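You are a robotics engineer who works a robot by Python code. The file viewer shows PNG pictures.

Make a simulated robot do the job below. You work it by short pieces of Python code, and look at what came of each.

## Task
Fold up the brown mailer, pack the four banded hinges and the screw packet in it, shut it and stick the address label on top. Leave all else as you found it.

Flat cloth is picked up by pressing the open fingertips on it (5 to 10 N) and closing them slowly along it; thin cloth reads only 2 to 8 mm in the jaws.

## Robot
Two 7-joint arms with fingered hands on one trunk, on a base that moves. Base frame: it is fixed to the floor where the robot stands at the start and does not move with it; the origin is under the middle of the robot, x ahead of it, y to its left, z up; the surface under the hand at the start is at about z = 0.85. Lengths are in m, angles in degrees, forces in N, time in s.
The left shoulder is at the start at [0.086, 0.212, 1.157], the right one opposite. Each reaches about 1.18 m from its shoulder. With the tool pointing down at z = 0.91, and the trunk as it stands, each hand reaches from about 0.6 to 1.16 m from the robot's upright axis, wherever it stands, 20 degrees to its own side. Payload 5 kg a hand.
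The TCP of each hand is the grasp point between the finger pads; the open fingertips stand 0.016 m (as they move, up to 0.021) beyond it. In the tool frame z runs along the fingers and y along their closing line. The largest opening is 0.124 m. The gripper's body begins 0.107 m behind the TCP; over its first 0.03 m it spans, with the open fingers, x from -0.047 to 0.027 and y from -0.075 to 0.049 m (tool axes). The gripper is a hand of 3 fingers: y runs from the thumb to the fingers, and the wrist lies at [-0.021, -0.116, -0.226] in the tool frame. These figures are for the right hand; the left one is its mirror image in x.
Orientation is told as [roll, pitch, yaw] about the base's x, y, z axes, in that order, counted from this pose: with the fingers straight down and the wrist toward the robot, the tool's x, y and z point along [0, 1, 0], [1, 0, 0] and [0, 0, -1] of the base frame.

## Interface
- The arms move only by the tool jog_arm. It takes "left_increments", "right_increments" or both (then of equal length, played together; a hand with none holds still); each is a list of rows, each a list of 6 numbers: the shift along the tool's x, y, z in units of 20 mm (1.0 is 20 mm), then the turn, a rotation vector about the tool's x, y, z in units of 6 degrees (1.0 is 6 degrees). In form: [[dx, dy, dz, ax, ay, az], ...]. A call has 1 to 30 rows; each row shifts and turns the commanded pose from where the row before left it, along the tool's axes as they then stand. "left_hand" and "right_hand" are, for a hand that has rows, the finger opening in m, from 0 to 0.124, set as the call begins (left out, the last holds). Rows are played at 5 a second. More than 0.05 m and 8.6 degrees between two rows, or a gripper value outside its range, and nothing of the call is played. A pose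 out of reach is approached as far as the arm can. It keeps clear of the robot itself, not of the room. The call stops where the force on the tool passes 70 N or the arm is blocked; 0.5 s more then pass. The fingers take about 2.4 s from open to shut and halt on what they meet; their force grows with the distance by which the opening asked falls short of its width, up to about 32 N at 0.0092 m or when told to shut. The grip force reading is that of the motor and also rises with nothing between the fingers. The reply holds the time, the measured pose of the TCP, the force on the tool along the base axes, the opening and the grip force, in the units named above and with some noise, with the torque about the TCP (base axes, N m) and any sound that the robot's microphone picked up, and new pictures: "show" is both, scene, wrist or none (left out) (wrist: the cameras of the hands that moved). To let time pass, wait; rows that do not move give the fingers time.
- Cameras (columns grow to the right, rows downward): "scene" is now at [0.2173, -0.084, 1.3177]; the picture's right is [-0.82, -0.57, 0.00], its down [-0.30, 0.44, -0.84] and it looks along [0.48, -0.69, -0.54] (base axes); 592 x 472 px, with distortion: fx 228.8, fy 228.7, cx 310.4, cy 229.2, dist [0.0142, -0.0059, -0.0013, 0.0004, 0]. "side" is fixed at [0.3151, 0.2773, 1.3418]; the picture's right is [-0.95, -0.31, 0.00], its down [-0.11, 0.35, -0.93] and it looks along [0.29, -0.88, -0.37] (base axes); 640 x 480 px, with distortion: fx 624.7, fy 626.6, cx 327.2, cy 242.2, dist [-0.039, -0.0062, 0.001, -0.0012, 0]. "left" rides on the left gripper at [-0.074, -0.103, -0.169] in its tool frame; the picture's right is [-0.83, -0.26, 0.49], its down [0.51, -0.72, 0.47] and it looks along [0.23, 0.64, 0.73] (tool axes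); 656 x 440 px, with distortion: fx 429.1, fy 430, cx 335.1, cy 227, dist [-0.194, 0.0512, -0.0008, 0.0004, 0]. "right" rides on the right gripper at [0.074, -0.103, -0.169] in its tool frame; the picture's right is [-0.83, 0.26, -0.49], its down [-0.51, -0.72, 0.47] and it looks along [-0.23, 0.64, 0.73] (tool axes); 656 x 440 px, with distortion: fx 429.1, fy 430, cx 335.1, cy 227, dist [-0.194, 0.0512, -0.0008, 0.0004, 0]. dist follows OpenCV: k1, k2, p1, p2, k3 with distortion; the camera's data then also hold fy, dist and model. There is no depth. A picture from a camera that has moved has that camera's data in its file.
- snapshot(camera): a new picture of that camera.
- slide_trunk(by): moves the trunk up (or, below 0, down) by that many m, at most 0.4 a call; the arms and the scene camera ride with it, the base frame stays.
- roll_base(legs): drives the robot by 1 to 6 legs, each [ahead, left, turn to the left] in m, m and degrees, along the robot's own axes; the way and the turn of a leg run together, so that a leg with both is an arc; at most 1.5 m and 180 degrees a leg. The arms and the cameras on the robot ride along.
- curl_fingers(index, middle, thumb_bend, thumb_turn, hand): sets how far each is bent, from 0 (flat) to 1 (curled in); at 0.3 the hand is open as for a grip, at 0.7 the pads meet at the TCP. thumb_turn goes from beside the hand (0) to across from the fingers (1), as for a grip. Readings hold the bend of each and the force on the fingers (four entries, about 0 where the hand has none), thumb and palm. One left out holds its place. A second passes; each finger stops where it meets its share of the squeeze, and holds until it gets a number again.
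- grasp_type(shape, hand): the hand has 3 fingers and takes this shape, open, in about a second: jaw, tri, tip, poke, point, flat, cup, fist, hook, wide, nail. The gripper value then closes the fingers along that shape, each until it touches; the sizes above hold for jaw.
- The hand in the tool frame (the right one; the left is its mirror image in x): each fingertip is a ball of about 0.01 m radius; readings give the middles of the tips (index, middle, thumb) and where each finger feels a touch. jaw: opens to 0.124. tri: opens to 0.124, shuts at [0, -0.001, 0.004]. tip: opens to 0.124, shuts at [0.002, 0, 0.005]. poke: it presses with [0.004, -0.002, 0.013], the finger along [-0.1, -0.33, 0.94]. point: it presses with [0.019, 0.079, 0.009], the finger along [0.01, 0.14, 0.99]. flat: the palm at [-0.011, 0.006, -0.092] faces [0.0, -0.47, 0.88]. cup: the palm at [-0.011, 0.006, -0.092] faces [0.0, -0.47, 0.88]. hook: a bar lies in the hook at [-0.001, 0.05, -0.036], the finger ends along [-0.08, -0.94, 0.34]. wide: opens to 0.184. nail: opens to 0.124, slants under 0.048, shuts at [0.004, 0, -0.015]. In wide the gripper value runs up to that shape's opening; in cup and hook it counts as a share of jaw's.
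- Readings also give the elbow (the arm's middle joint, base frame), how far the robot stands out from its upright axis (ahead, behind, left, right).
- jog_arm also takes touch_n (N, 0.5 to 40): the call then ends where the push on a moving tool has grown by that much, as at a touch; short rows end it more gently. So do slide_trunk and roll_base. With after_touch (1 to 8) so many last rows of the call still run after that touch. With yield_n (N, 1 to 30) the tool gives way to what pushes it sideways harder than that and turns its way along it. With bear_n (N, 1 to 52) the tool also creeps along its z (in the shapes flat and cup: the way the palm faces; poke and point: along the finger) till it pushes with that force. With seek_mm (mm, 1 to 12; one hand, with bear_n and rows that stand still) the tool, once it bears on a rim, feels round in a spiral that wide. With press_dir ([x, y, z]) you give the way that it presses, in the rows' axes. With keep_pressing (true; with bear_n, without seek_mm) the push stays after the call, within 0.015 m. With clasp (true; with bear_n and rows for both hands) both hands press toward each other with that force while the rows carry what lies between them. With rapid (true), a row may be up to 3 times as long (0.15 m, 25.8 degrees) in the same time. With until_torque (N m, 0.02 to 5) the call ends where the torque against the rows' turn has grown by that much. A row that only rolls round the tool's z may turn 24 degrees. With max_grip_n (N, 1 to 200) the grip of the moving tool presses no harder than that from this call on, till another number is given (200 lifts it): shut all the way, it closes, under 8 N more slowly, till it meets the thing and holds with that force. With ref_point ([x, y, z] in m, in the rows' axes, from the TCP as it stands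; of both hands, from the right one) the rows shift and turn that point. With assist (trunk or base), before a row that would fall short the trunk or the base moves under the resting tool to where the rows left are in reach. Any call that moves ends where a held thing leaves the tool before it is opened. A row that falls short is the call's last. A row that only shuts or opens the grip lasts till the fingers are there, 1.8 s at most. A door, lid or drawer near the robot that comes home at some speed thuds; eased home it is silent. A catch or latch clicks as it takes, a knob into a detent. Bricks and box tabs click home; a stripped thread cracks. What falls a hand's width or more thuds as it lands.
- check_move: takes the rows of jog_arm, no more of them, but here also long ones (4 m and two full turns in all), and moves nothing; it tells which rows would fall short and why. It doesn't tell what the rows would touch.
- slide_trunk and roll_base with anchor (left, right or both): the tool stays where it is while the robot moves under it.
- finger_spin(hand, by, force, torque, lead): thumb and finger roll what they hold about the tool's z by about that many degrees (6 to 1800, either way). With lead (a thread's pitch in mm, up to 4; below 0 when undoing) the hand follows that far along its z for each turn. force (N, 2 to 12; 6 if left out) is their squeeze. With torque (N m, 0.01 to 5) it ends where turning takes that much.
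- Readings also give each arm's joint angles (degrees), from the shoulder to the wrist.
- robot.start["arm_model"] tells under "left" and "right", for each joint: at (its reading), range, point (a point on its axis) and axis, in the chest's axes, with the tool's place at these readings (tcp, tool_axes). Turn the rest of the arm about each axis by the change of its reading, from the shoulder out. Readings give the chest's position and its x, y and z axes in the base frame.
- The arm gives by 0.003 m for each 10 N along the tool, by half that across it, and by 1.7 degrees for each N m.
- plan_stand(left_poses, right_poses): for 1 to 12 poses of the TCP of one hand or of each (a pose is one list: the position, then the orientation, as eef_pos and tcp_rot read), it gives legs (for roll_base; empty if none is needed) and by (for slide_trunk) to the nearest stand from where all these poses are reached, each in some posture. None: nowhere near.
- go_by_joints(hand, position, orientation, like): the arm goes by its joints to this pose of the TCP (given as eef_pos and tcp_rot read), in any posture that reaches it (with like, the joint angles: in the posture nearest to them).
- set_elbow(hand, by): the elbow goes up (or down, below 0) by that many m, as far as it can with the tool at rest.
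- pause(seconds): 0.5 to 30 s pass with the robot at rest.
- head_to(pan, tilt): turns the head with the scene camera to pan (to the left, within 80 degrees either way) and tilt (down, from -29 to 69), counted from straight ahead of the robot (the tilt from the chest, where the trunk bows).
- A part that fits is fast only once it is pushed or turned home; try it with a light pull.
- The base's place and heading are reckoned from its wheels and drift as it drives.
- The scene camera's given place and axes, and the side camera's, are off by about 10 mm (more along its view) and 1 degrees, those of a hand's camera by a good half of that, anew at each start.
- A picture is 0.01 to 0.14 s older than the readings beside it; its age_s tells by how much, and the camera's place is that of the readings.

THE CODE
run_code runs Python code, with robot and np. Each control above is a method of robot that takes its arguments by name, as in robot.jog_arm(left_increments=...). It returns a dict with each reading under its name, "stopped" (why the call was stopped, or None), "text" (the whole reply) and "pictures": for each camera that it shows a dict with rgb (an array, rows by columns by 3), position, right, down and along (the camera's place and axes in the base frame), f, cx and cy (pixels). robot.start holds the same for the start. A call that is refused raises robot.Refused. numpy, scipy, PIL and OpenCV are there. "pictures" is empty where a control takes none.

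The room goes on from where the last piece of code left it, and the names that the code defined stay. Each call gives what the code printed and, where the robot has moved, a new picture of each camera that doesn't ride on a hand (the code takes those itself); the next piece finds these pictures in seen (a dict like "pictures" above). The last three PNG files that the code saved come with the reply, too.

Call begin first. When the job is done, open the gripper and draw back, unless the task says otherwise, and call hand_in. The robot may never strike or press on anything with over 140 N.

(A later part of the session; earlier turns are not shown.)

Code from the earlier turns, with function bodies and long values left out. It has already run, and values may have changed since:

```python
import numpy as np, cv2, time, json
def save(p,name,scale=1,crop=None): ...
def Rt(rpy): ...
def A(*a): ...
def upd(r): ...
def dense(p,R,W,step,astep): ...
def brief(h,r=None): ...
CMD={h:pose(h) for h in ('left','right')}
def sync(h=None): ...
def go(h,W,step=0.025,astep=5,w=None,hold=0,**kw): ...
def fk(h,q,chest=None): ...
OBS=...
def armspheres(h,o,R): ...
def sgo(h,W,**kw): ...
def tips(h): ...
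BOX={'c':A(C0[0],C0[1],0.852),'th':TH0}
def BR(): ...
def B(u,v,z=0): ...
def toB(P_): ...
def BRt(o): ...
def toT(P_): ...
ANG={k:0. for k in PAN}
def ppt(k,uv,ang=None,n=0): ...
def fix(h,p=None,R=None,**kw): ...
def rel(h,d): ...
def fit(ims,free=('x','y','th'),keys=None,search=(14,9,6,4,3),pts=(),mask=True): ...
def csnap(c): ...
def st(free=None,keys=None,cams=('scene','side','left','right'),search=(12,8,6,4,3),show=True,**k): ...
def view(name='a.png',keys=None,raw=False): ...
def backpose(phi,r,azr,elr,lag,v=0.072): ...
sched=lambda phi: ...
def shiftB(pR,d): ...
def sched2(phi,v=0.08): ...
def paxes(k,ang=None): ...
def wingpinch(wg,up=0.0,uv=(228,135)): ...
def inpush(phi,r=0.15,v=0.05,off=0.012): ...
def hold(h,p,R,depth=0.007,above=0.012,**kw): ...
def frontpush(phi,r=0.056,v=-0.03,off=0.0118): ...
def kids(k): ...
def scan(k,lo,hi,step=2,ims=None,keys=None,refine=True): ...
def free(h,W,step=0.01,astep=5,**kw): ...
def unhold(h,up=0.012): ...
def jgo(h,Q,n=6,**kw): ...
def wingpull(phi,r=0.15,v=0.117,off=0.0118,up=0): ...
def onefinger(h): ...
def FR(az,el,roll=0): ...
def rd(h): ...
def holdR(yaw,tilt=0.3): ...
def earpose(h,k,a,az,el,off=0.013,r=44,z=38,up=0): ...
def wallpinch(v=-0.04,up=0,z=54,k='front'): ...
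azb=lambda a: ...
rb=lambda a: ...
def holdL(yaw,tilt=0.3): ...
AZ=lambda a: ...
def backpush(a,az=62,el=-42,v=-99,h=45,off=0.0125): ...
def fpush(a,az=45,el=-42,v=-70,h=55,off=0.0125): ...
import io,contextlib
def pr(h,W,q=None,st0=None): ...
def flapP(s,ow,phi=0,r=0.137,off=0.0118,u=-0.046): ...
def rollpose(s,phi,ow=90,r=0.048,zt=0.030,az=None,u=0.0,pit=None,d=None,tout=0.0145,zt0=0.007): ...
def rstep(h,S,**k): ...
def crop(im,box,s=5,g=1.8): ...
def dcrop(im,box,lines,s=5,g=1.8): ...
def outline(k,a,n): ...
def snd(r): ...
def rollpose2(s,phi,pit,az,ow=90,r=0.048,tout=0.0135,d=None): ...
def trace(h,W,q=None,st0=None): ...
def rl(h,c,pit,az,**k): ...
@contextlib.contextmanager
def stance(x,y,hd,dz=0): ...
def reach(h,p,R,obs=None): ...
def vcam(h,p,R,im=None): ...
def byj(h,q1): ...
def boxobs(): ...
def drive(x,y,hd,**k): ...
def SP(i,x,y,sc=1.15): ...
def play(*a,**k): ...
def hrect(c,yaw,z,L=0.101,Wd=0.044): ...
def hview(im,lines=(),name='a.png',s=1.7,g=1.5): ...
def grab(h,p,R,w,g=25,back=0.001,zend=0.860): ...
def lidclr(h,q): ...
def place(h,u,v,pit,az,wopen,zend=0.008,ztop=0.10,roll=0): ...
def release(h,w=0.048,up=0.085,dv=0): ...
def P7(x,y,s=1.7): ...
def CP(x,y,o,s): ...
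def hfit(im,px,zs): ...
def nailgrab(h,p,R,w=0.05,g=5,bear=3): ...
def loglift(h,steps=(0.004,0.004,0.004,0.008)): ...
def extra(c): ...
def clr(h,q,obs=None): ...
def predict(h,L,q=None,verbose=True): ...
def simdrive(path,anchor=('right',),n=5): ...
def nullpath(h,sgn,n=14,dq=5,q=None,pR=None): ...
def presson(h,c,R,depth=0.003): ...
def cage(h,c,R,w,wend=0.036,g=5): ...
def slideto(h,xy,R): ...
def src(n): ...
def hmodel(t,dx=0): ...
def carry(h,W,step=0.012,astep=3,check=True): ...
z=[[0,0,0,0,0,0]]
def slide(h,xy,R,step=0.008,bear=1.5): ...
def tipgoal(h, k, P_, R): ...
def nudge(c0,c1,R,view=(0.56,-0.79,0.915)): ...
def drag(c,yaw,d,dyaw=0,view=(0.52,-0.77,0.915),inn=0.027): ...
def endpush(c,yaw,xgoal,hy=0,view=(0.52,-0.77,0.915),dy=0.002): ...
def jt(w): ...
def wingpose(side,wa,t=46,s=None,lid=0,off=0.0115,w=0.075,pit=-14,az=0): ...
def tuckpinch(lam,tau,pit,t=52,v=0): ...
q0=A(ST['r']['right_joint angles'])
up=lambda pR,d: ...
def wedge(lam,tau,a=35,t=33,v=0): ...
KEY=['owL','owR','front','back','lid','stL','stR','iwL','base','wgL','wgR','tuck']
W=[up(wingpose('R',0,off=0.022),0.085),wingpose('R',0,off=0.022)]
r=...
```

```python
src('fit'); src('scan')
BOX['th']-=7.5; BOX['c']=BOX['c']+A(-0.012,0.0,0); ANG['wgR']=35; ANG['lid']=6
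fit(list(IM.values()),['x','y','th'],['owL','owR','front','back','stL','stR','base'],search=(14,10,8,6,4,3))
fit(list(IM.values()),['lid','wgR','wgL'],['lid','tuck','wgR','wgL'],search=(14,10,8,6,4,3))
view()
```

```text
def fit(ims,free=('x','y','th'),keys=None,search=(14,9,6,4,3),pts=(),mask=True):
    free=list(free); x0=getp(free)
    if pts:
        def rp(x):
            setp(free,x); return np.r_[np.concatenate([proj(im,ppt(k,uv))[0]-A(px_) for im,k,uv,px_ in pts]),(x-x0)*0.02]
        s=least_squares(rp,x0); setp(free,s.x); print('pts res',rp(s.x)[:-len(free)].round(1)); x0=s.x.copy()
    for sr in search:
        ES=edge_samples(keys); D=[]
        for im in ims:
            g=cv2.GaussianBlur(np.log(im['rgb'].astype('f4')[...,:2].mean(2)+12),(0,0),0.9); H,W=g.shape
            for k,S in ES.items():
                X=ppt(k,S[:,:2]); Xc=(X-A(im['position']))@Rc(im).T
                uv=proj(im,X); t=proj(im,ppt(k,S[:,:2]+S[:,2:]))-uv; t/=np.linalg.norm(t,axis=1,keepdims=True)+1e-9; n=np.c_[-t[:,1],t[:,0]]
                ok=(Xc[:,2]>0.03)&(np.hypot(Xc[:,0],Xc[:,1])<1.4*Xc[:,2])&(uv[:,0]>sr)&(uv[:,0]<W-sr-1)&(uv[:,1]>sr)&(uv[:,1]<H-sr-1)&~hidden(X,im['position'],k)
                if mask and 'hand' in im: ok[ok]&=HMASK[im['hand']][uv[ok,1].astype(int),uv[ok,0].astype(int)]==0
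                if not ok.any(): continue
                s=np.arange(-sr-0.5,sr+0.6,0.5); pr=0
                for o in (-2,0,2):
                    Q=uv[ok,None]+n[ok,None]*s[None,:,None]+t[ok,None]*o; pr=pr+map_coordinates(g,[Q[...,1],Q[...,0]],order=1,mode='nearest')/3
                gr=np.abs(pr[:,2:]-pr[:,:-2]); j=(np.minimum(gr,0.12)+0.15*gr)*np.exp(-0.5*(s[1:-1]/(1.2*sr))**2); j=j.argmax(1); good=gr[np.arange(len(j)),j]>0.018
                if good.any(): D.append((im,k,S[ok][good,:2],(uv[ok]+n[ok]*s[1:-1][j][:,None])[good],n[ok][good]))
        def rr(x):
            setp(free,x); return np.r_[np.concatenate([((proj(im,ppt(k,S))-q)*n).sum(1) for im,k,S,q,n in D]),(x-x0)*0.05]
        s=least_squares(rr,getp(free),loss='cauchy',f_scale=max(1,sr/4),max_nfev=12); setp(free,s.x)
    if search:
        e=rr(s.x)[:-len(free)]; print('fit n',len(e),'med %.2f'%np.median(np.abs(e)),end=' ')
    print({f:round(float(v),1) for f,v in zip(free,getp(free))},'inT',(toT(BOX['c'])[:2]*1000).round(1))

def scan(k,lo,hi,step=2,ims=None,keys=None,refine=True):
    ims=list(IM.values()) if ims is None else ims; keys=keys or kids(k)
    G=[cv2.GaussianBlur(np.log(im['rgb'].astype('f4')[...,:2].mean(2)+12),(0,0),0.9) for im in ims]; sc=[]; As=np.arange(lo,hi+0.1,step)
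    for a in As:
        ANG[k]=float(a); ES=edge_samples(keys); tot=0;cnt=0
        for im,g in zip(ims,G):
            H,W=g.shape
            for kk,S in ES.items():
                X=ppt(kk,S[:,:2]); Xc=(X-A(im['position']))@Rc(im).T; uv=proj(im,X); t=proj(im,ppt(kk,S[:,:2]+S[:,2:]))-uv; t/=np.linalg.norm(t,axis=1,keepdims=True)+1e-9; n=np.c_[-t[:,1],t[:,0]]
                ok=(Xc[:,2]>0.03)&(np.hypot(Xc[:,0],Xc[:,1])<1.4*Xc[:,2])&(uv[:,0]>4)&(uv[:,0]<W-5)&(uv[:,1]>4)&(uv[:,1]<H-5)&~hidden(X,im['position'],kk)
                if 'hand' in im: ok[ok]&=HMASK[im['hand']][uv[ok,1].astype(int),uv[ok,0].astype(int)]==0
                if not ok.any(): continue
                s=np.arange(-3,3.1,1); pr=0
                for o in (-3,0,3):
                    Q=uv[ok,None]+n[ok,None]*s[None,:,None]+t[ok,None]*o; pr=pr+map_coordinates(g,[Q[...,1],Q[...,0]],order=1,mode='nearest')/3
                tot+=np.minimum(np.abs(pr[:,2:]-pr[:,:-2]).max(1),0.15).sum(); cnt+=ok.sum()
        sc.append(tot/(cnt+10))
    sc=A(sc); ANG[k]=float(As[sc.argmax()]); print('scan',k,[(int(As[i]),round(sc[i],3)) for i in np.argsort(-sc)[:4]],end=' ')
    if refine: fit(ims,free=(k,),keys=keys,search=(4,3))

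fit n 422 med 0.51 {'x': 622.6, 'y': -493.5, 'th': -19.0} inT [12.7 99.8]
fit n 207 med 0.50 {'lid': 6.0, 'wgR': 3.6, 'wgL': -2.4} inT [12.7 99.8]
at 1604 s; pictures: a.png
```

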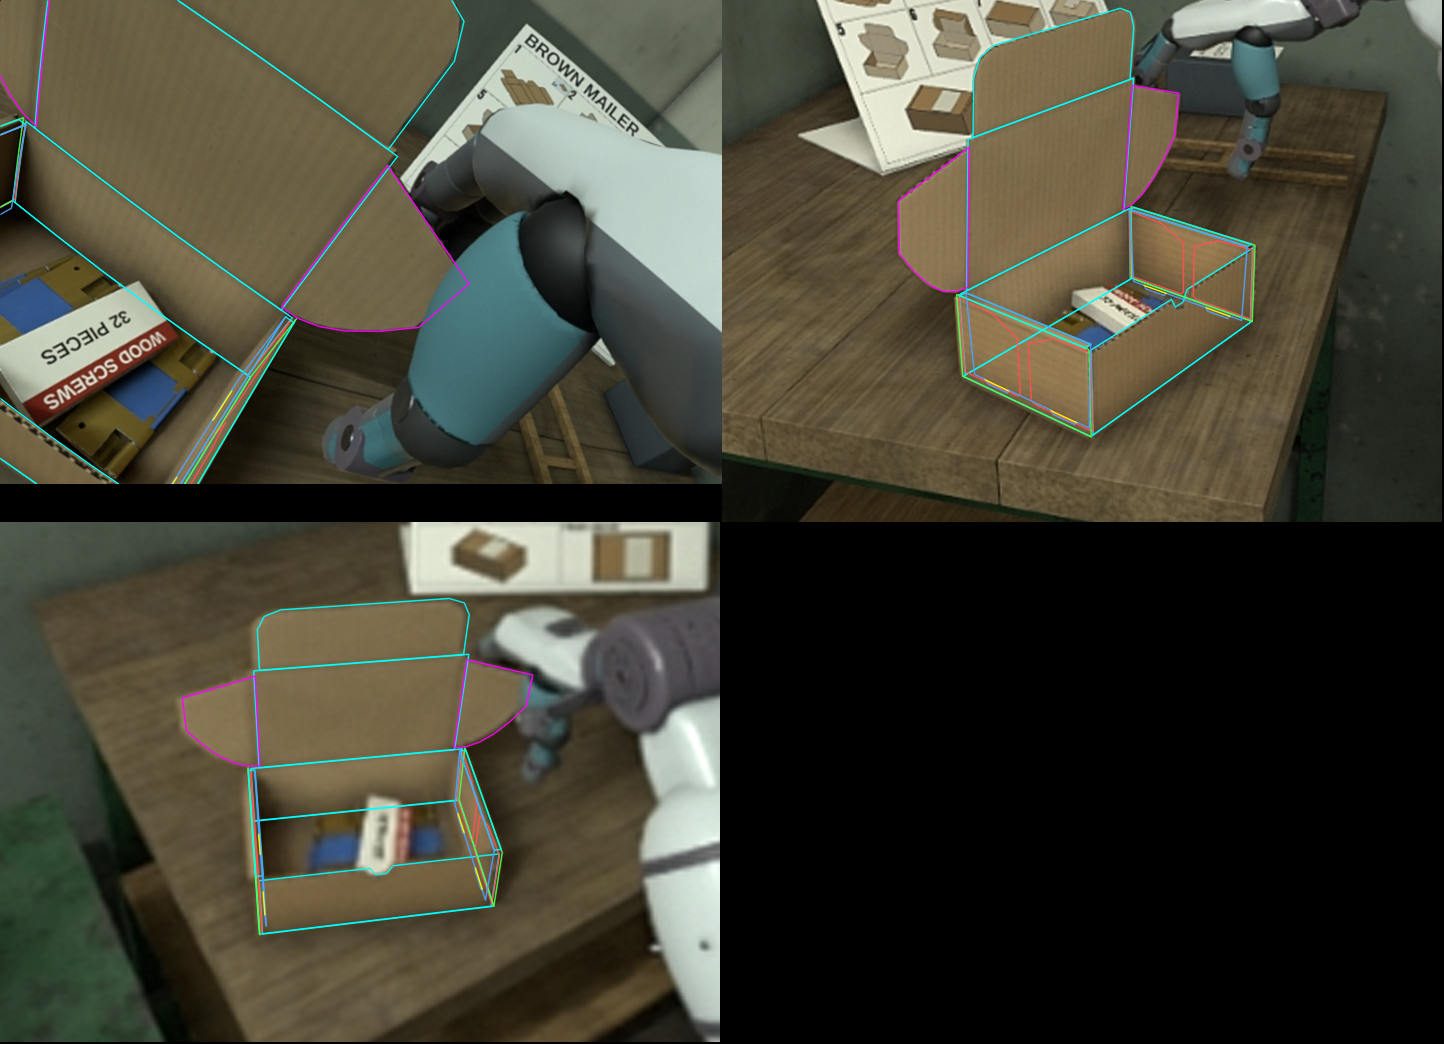

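```python
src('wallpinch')
r=free('right',[shiftB(CMD['right'],(0.025,-0.012,0))],step=0.005)
ANG['lid']=0; ANG['wgR']=0
I=st(['x','y','th','lid','wgR','wgL'],KEY,cams=('right','side','scene'),show=False)
sync('left'); brief('left')
def anchorpose(h,v,dz=0,pit=-15):
    R=BRt((0,pit,0)); return (B(-0.0673,v,0.054+dz)-R@A(0,0,0.004),R)
WL=[(A(0.40,0.36,1.10),Rt((0,-15,15))),(A(0.50,0.05,1.14),Rt((0,-15,-5))),(A(0.52,-0.25,1.08),Rt((0,-15,-15))),anchorpose('left',0.072,0.07),anchorpose('left',0.072)]
ql=trace('left',WL)
for a in (0,60,125):
    pR=wingpose('R',a,t=52,az=12); qr=predict('right',dense(*CMD['right'],[pR],0.03,6))[2]
    oL,RL,_=fk('left',ql); oR,RR,_=fk('right',qr)
    print(a,min((round(float(np.linalg.norm(c1-c2)-r1-r2),3),n1,n2) for c1,r1,n1 in armspheres('left',oL,RL) for c2,r2,n2 in armspheres('right',oR,RR)))
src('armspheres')
```

```text
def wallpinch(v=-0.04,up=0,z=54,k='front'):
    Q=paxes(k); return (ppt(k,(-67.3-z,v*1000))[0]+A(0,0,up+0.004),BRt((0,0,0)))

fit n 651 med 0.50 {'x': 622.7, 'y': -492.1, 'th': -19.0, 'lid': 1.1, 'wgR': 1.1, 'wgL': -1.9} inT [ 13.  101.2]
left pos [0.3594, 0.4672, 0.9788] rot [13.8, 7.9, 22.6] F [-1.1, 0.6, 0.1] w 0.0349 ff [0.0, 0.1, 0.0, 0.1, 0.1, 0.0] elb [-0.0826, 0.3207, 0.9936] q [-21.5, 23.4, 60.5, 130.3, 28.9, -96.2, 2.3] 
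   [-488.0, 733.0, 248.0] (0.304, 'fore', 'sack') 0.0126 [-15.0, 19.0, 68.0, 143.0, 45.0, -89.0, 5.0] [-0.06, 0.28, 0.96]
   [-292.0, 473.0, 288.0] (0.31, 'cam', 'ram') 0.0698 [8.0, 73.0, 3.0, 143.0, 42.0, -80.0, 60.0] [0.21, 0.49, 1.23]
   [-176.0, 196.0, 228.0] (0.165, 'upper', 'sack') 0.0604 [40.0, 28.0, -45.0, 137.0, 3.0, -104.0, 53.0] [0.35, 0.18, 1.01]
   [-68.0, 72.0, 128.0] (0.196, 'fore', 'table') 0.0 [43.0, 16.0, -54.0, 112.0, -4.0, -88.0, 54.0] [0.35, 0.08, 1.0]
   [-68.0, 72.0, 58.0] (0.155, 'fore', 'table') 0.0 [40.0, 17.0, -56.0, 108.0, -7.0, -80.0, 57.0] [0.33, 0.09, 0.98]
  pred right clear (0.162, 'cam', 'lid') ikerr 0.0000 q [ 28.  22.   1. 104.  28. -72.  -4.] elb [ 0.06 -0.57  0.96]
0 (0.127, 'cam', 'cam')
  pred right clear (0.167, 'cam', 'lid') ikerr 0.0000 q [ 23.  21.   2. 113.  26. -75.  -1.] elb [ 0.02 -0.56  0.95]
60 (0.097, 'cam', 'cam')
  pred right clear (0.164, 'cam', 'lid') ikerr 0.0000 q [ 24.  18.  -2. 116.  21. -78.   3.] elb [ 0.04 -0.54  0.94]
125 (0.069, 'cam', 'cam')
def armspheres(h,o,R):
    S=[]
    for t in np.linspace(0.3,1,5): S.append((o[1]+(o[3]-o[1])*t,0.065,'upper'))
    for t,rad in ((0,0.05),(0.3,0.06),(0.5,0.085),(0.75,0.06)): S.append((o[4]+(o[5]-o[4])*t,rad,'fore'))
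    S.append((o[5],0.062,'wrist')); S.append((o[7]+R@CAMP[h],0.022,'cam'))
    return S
at 1606 s; pictures: scene, side
```

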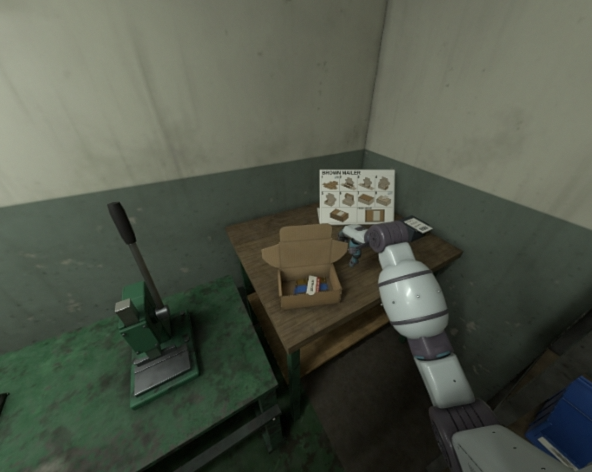

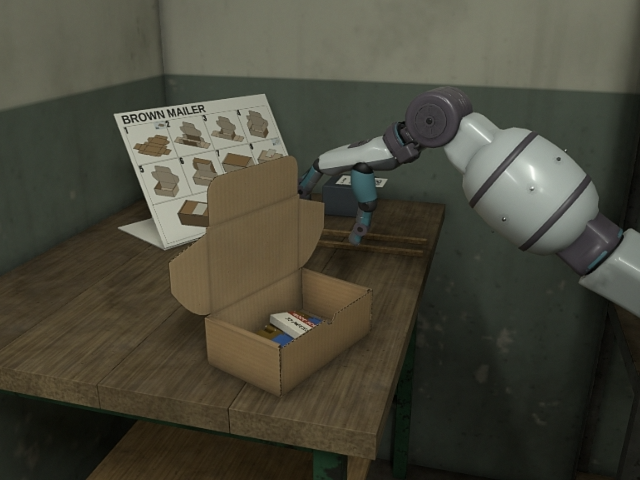

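```python
for xx,zz,pt in ((0.60,1.10,-5),(0.62,1.12,-10),(0.56,0.98,0)):
    WL=[(A(0.50,0.42,1.06),Rt((0,pt,35))),(A(xx-0.01,0.18,zz),Rt((0,pt,15))),(A(xx,-0.02,zz),Rt((0,pt,-7))),(A(0.57,-0.25,1.06),Rt((0,-10,-22))),anchorpose('left',0.072,0.07),anchorpose('left',0.072)]
    print(xx,zz); ql=trace('left',WL)
sc=csnap('scene')
def boxl(b):
    (x0,y0,z0),(x1,y1,z1)=b; return [(A([[x0,y0,z1],[x1,y0,z1],[x1,y1,z1],[x0,y1,z1],[x0,y0,z1],[x0,y0,z0]]),(255,0,0))]
save(dcrop(sc,(60,180,300,440),boxl(OBS['ram'])+boxl(OBS['press'])+boxl(OBS['lv9'])+boxl(OBS['lv4']),4,1.8),'a.png')
```

```text
0.6 1.1
   [-413.0, 823.0, 208.0] (0.262, 'fore', 'sack') 0.0 [-4.0, 29.0, 52.0, 130.0, 21.0, -99.0, 21.0] [0.06, 0.32, 0.97]
   [-250.0, 625.0, 248.0] (0.205, 'upper', 'sack') 0.0 [14.0, 34.0, 21.0, 135.0, 19.0, -108.0, 29.0] [0.19, 0.3, 0.98]
   [-175.0, 439.0, 248.0] (0.173, 'upper', 'sack') 0.0 [26.0, 29.0, -2.0, 135.0, 20.0, -107.0, 27.0] [0.27, 0.23, 0.98]
   [-129.0, 212.0, 208.0] (0.177, 'upper', 'sack') 0.0 [32.0, 16.0, -27.0, 129.0, 6.0, -98.0, 29.0] [0.29, 0.11, 0.96]
   [-68.0, 72.0, 128.0] (0.178, 'fore', 'table') 0.0 [32.0, 6.0, -40.0, 112.0, -12.0, -85.0, 38.0] [0.26, 0.02, 0.94]
   [-68.0, 72.0, 58.0] (0.141, 'fore', 'table') 0.0 [29.0, 7.0, -42.0, 108.0, -15.0, -77.0, 41.0] [0.24, 0.04, 0.93]
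0.62 1.12
   [-413.0, 823.0, 208.0] (0.258, 'fore', 'sack') 0.0 [-5.0, 26.0, 53.0, 132.0, 18.0, -94.0, 20.0] [0.04, 0.3, 0.96]
   [-231.0, 631.0, 268.0] (0.197, 'upper', 'sack') 0.0 [16.0, 33.0, 21.0, 135.0, 16.0, -105.0, 27.0] [0.2, 0.29, 0.98]
   [-156.0, 446.0, 268.0] (0.173, 'upper', 'sack') 0.0 [27.0, 28.0, -1.0, 134.0, 18.0, -104.0, 25.0] [0.27, 0.22, 0.98]
   [-129.0, 212.0, 208.0] (0.178, 'upper', 'sack') 0.0 [31.0, 15.0, -26.0, 129.0, 5.0, -99.0, 27.0] [0.28, 0.1, 0.95]
   [-68.0, 72.0, 128.0] (0.177, 'fore', 'table') 0.0 [32.0, 5.0, -39.0, 112.0, -13.0, -85.0, 37.0] [0.26, 0.01, 0.94]
   [-68.0, 72.0, 58.0] (0.14, 'fore', 'table') 0.0 [28.0, 6.0, -41.0, 108.0, -15.0, -77.0, 40.0] [0.23, 0.03, 0.93]
0.56 0.98
   [-413.0, 823.0, 208.0] (0.266, 'fore', 'sack') 0.0 [-3.0, 31.0, 52.0, 127.0, 24.0, -104.0, 22.0] [0.07, 0.33, 0.98]
   [-287.0, 612.0, 128.0] (0.178, 'cam', 'ram') 0.0 [1.0, 25.0, 22.0, 133.0, 15.0, -98.0, 26.0] [0.09, 0.27, 0.94]
   [-213.0, 426.0, 128.0] (0.181, 'cam', 'ram') 0.0 [12.0, 23.0, -1.0, 133.0, 13.0, -99.0, 23.0] [0.16, 0.21, 0.93]
   [-129.0, 212.0, 208.0] (0.195, 'fore', 'ram') 0.0 [29.0, 11.0, -23.0, 129.0, 3.0, -99.0, 23.0] [0.26, 0.08, 0.94]
   [-68.0, 72.0, 128.0] (0.175, 'fore', 'table') 0.0 [29.0, 2.0, -36.0, 112.0, -15.0, -84.0, 33.0] [0.24, -0.0, 0.93]
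   [-68.0, 72.0, 58.0] (0.138, 'fore', 'table') 0.0 [26.0, 4.0, -37.0, 108.0, -17.0, -76.0, 36.0] [0.21, 0.02, 0.92]
at 1606 s; pictures: a.png
```

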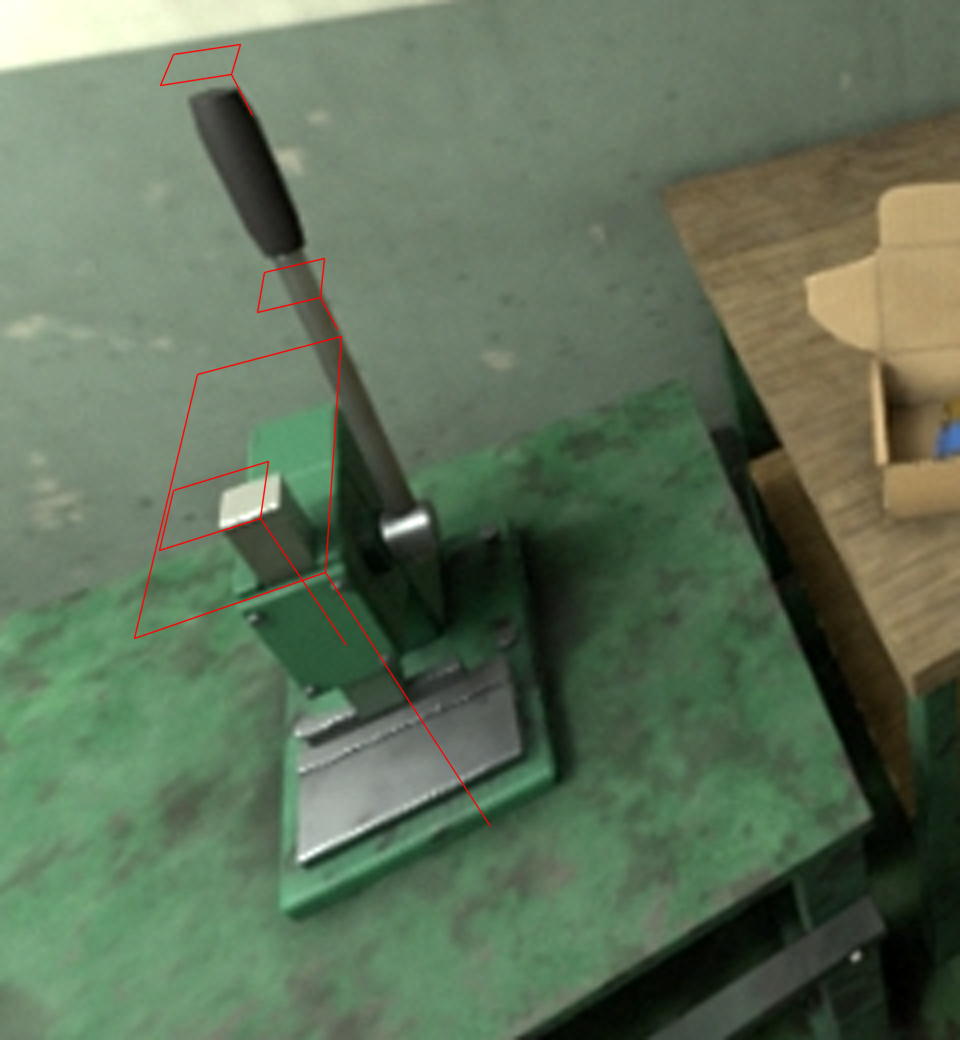

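```python
WL=[(A(0.50,0.42,1.06),Rt((0,-5,35))),(A(0.58,0.18,1.105),Rt((0,-7,15))),(A(0.59,-0.02,1.105),Rt((0,-7,-7))),(A(0.57,-0.25,1.06),Rt((0,-10,-22))),anchorpose('left',0.072,0.06)]
for i,w_ in enumerate(WL):
    r=sgo('left',[w_],step=0.025,quiet=True,w=0.035,hold=(2 if i==4 else 0)); print(snd(r),r['left_elbow'])
    if r['stopped']: break
upd(robot.pause(seconds=0.5)); fix('left')
I=st(['x','y','th','lid','wgR','wgL'],KEY,cams=('left','right','side','scene'))
```

```text
pred left clear (0.262, 'fore', 'sack') ikerr 0.0000 q [ -4.  29.  52. 130.  21. -99.  21.] elb [0.06 0.32 0.97]
['stops so far: 2'] [0.0565, 0.3176, 0.9681]
  pred left clear (0.212, 'upper', 'sack') ikerr 0.0000 q [  12.   33.   22.  137.   18. -107.   29.] elb [0.18 0.3  0.98]
['stops so far: 2'] [0.1827, 0.2977, 0.9778]
  pred left clear (0.179, 'upper', 'sack') ikerr 0.0000 q [  25.   28.   -1.  137.   19. -106.   27.] elb [0.26 0.23 0.98]
['stops so far: 2'] [0.2582, 0.2281, 0.9768]
  pred left clear (0.184, 'upper', 'sack') ikerr 0.0000 q [ 31.  16. -27. 129.   6. -98.  28.] elb [0.28 0.11 0.96]
['stops so far: 2'] [0.2792, 0.1062, 0.9532]
  pred left clear (0.172, 'fore', 'table') ikerr 0.0000 q [ 31.   5. -39. 111. -13. -84.  37.] elb [0.25 0.02 0.94]
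['stops so far: 2'] [0.3094, 0.0554, 0.9665]
fit n 787 med 0.53 {'x': 622.9, 'y': -491.5, 'th': -19.0, 'lid': 1.3, 'wgR': 1.3, 'wgL': -1.6} inT [ 13.2 101.7]
at 1619 s; pictures: scene, side, a.png
```

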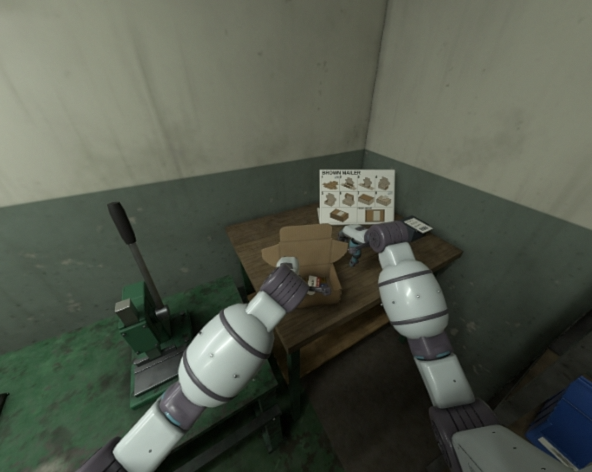

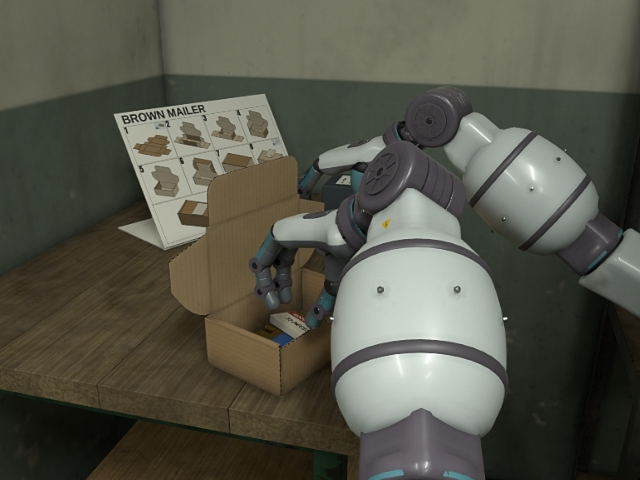

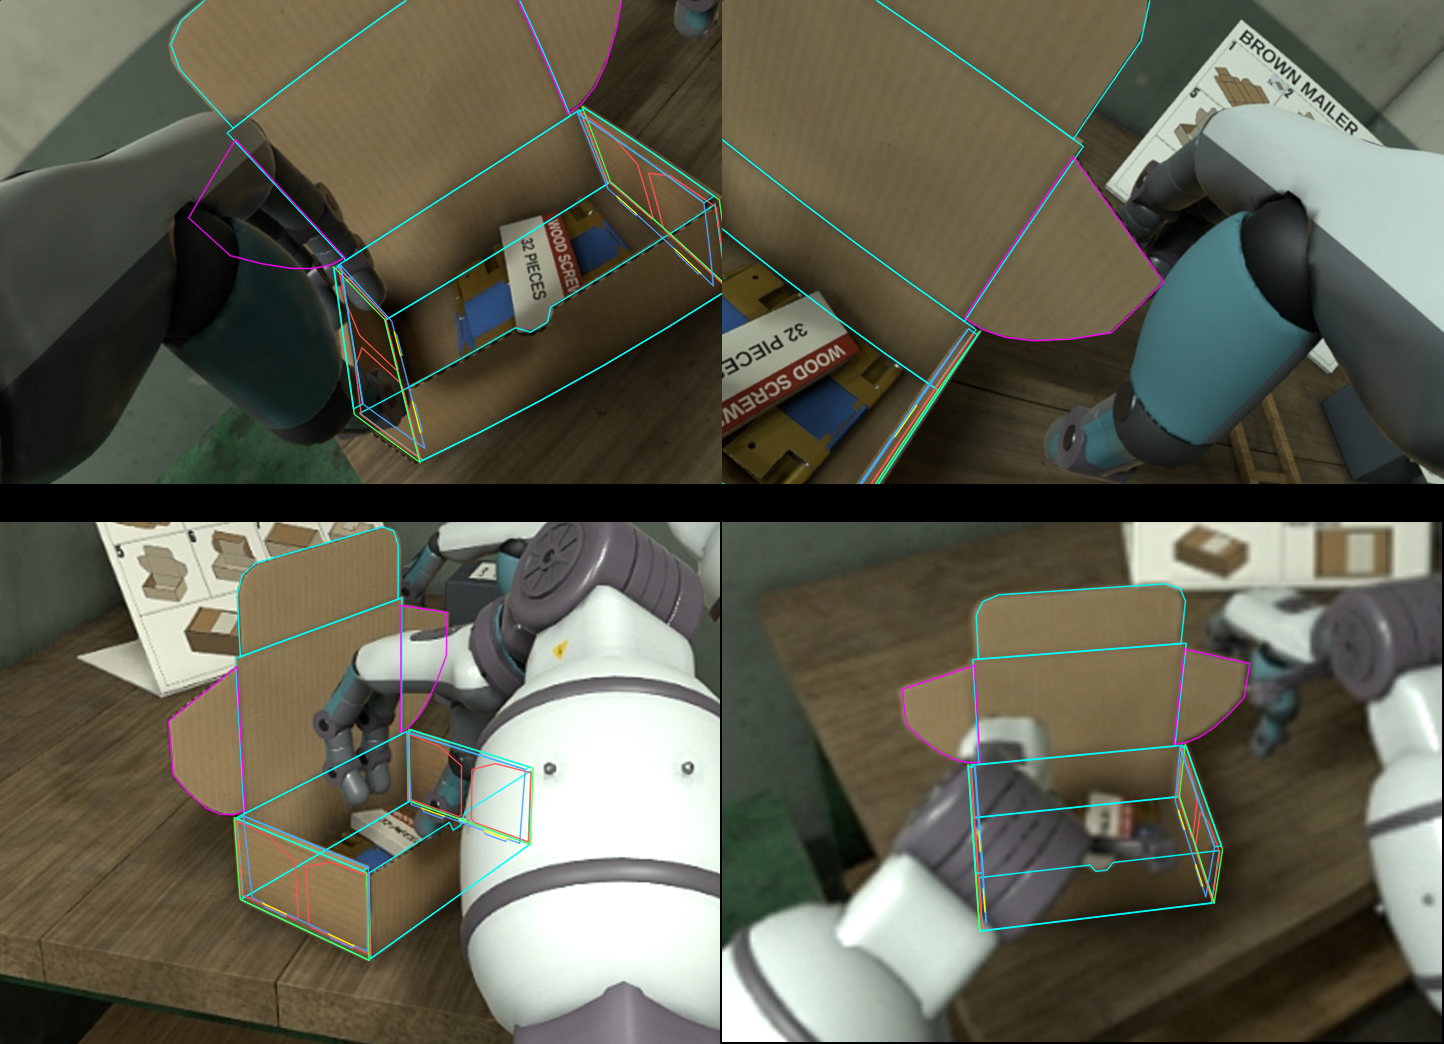

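```python
def anchor(h,v,press=0.0035):
    a=anchorpose(h,v,0.04,-4); go(h,[a],step=0.01,w=0.03,hold=3,quiet=True); fix(h,*a)
    with contextlib.redirect_stdout(io.StringIO()): r=go(h,[anchorpose(h,v,0,-4)],step=0.004,touch_n=2.5,hold=1,quiet=True)
    print(r['stopped'],(toB(tips(h))*1000).round().tolist())
    if r['stopped']: return False
    r=upd(robot.jog_arm(**{h+'_increments':z*7,h+'_hand':0.0},max_grip_n=22)); print(r[h+'_grip_width'],r[h+'_finger forces'],r[h+'_force'])
    r=go(h,[rel(h,(0,0,-press))],step=0.001,hold=4,quiet=True); print(r[h+'_mean force'],r[h+'_finger forces'],(toB(tips(h))*1000).round().tolist()); return True
ok=anchor('left',0.066)
I=st(['x','y','th','lid','wgR','wgL'],KEY,cams=('left','right','side','scene'),search=(8,6,4,3))
```

```text
None [[-41.0, 59.0, 53.0], [-41.0, 83.0, 54.0], [-92.0, 66.0, 52.0]]
0.0002 [13.5, 5.2, 0.0, 0.0, 18.7, 0.0] [0.0, 0.4, -0.3]
[0.43, 2.22, 6.28] [17.1, 4.6, 0.0, 0.1, 21.2, 0.1] [[-63.0, 58.0, 52.0], [-61.0, 83.0, 53.0], [-79.0, 67.0, 53.0]]
fit n 735 med 0.54 {'x': 622.6, 'y': -492.4, 'th': -19.1, 'lid': 0.7, 'wgR': 1.1, 'wgL': -2.4} inT [ 12.9 100.8]
at 1627 s; pictures: scene, side, a.png
```

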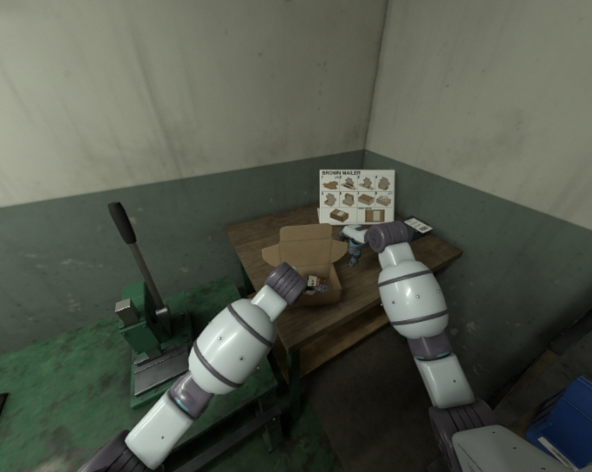

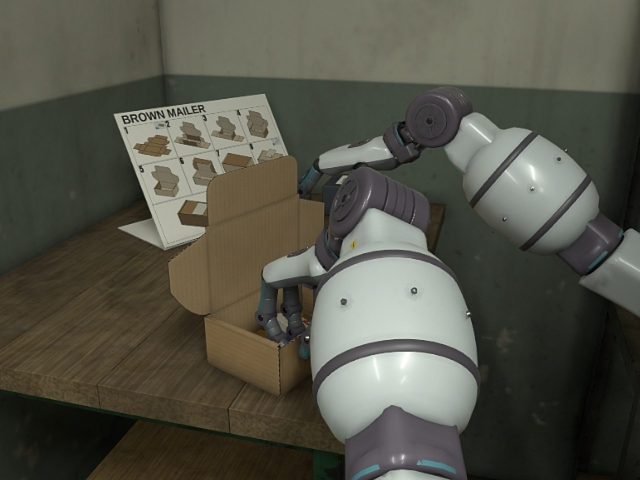

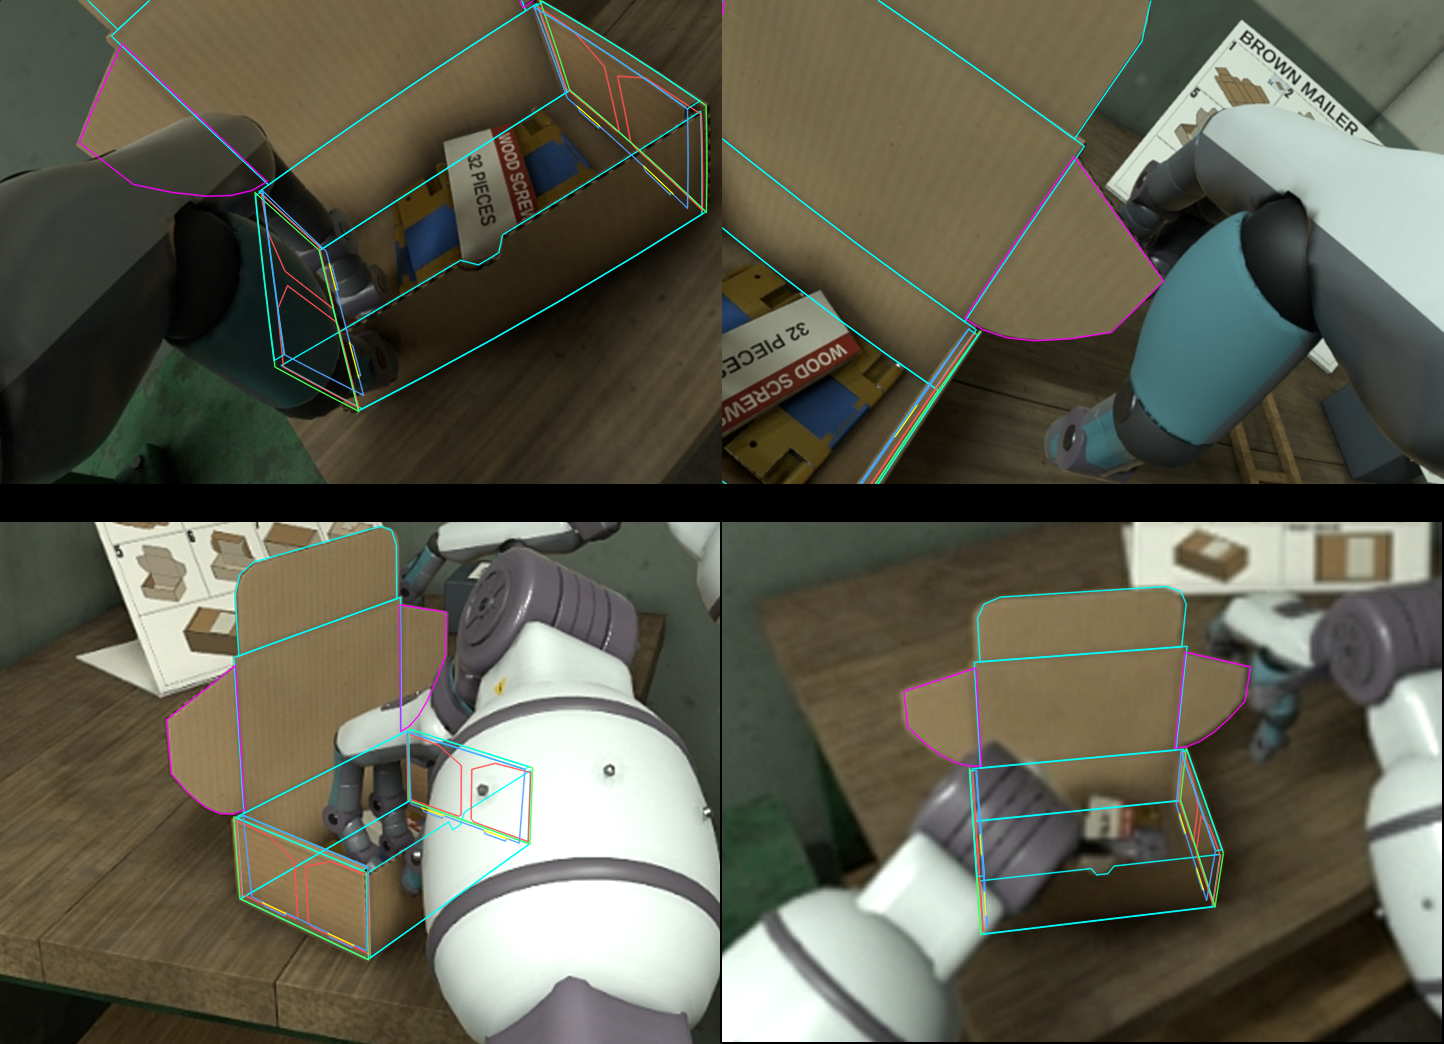

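```python
r=go('left',[rel('left',(0,0,-0.003))],step=0.001,hold=3,quiet=True); print(r['left_mean force'])
def wp(side,a,lid=None,t=52,**k):
    if lid is None: lid=np.interp(a,[-10,15,50,90,125],[0,9,9,2,-2])
    return wingpose(side,a,t=t,lid=lid,az=10 if side=='R' else -10,**k)
r=go('right',[wp('R',-10)],step=0.005,hold=1,quiet=True); fix('right')
def wpush(h,side,As):
    for a in As:
        r=go(h,[wp(side,a)],step=0.004,quiet=True)
        if r['stopped']: print('STOP',r['stopped']); return r
    r=upd(robot.pause(seconds=0.5)); print(a,r[h+'_mean force'],r[h+'_finger forces'],(toB(tips(h))*1000).round().tolist()); return r
wpush('right','R',[0,15,30]); wpush('right','R',[45,60,70])
ANG['wgR']=65; ANG['lid']=7
I=st(['x','y','th'],['owL','owR','front','back','stL','stR','base'],cams=('left','right','side','scene'),show=False,search=(8,6,4,3))
scan('lid',-5,30,keys=['lid','tuck']); scan('wgR',0,100); view()
```

```text
[0.65, 2.56, 9.94]
30 [0.91, -1.45, 0.86] [1.9, 0.0, 0.1, 0.0, 0.0, 0.0] [[42.0, -146.0, 138.0], [46.0, -170.0, 137.0], [-47.0, -170.0, 116.0]]
70 [0.48, -2.51, -1.71] [2.5, 0.1, 0.0, 0.0, 0.0, 0.0] [[16.0, -123.0, 145.0], [20.0, -147.0, 143.0], [-73.0, -147.0, 122.0]]
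fit n 530 med 1.00 {'x': 619.2, 'y': -492.8, 'th': -20.8} inT [  9.4 100.6]
scan lid [(9, np.float64(0.128)), (11, np.float64(0.126)), (7, np.float64(0.102)), (5, np.float64(0.095))] fit n 88 med 0.42 {'lid': 9.7} inT [  9.4 100.6]
scan wgR [(66, np.float64(0.126)), (64, np.float64(0.125)), (62, np.float64(0.124)), (60, np.float64(0.121))] fit n 125 med 0.55 {'wgR': 64.6} inT [  9.4 100.6]
at 1639 s; pictures: scene, side, a.png
```

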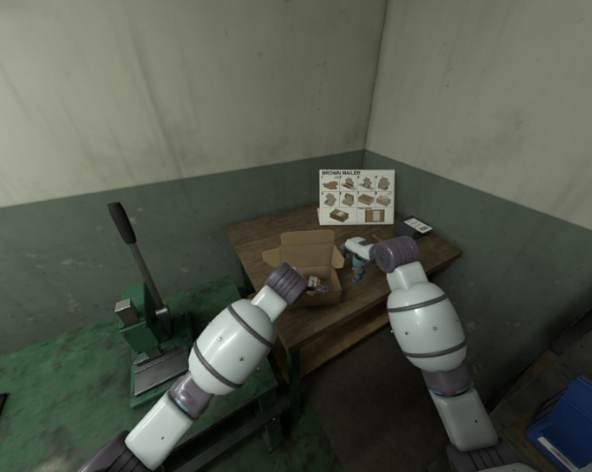

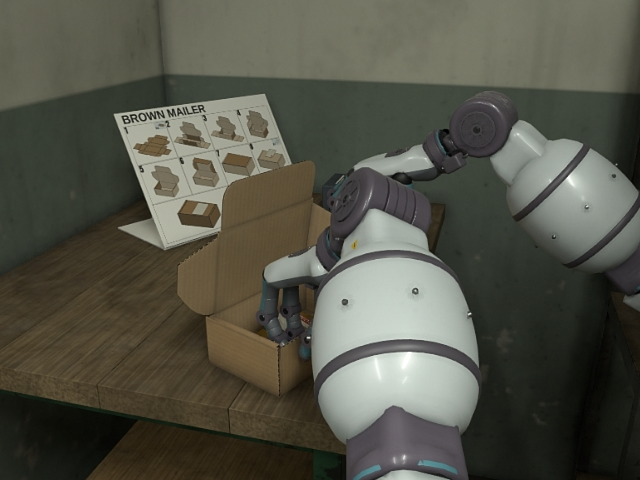

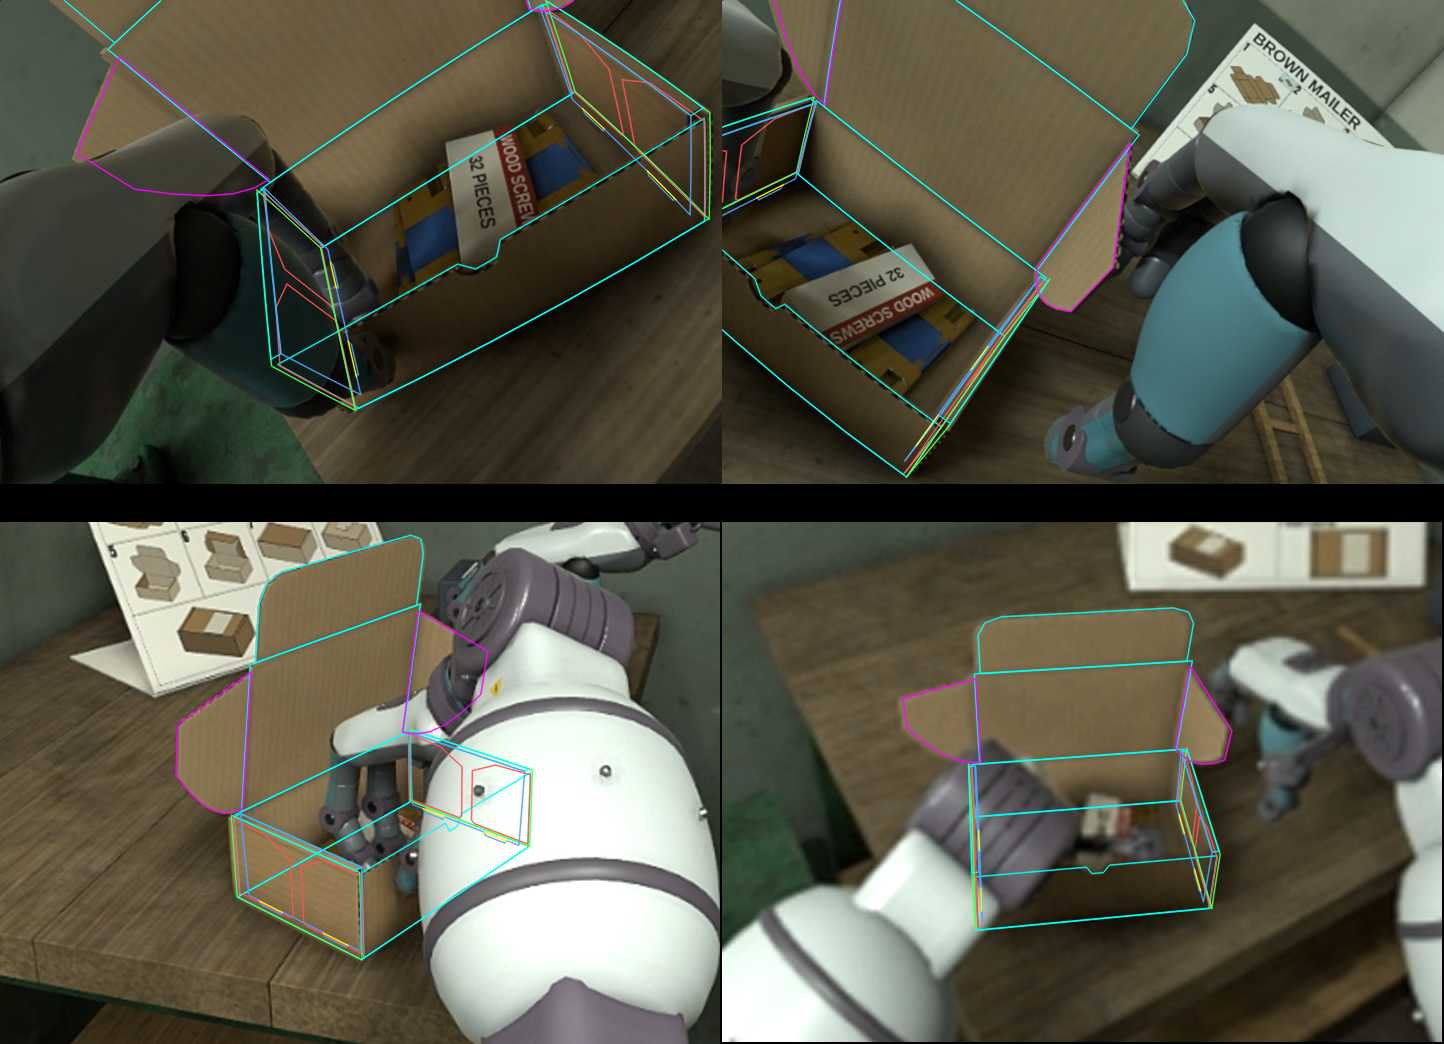

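```python
def look(ws,rng,body=True,show=True,lr=(-15,30)):
    st(['x','y','th'] if body else None,['owL','owR','front','back','stL','stR','base'],cams=('left','right','side','scene'),show=False,search=(6,4,3))
    scan('lid',*lr,keys=['lid'] if abs(ANG['tuck'])>3 else ['lid','tuck'])
    for k in ws: scan(k,*rng)
    if show: view()
def wp(side,a,lid=None,t=52,**k):
    if lid is None: lid=np.interp(a,[-10,15,70,95,125],[0,9,9,5,0])
    if a>70: t=50
    return wingpose(side,a,t=t,lid=lid,az=10 if side=='R' else -10,**k)
wpush('right','R',[80,90,100]); wpush('right','R',[110,120])
look(['wgR'],(80,140))
```

```text
100 [-0.24, -1.79, -0.27] [2.0, 0.0, 0.1, 0.0, 0.1, 0.0] [[11.0, -98.0, 155.0], [14.0, -121.0, 154.0], [-79.0, -121.0, 133.0]]
120 [-1.36, -1.61, 0.21] [1.9, 0.1, 0.0, 0.0, 0.0, 0.1] [[19.0, -80.0, 159.0], [22.0, -103.0, 158.0], [-71.0, -104.0, 137.0]]
fit n 523 med 1.00 {'x': 619.5, 'y': -492.9, 'th': -20.8} inT [  9.7 100.5]
scan lid [(1, np.float64(0.121)), (3, np.float64(0.118)), (-1, np.float64(0.108)), (-3, np.float64(0.095))] fit n 89 med 0.50 {'lid': 1.2} inT [  9.7 100.5]
scan wgR [(124, np.float64(0.121)), (122, np.float64(0.119)), (126, np.float64(0.118)), (120, np.float64(0.115))] fit n 117 med 0.52 {'wgR': 122.8} inT [  9.7 100.5]
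at 1645 s; pictures: scene, side, a.png
```

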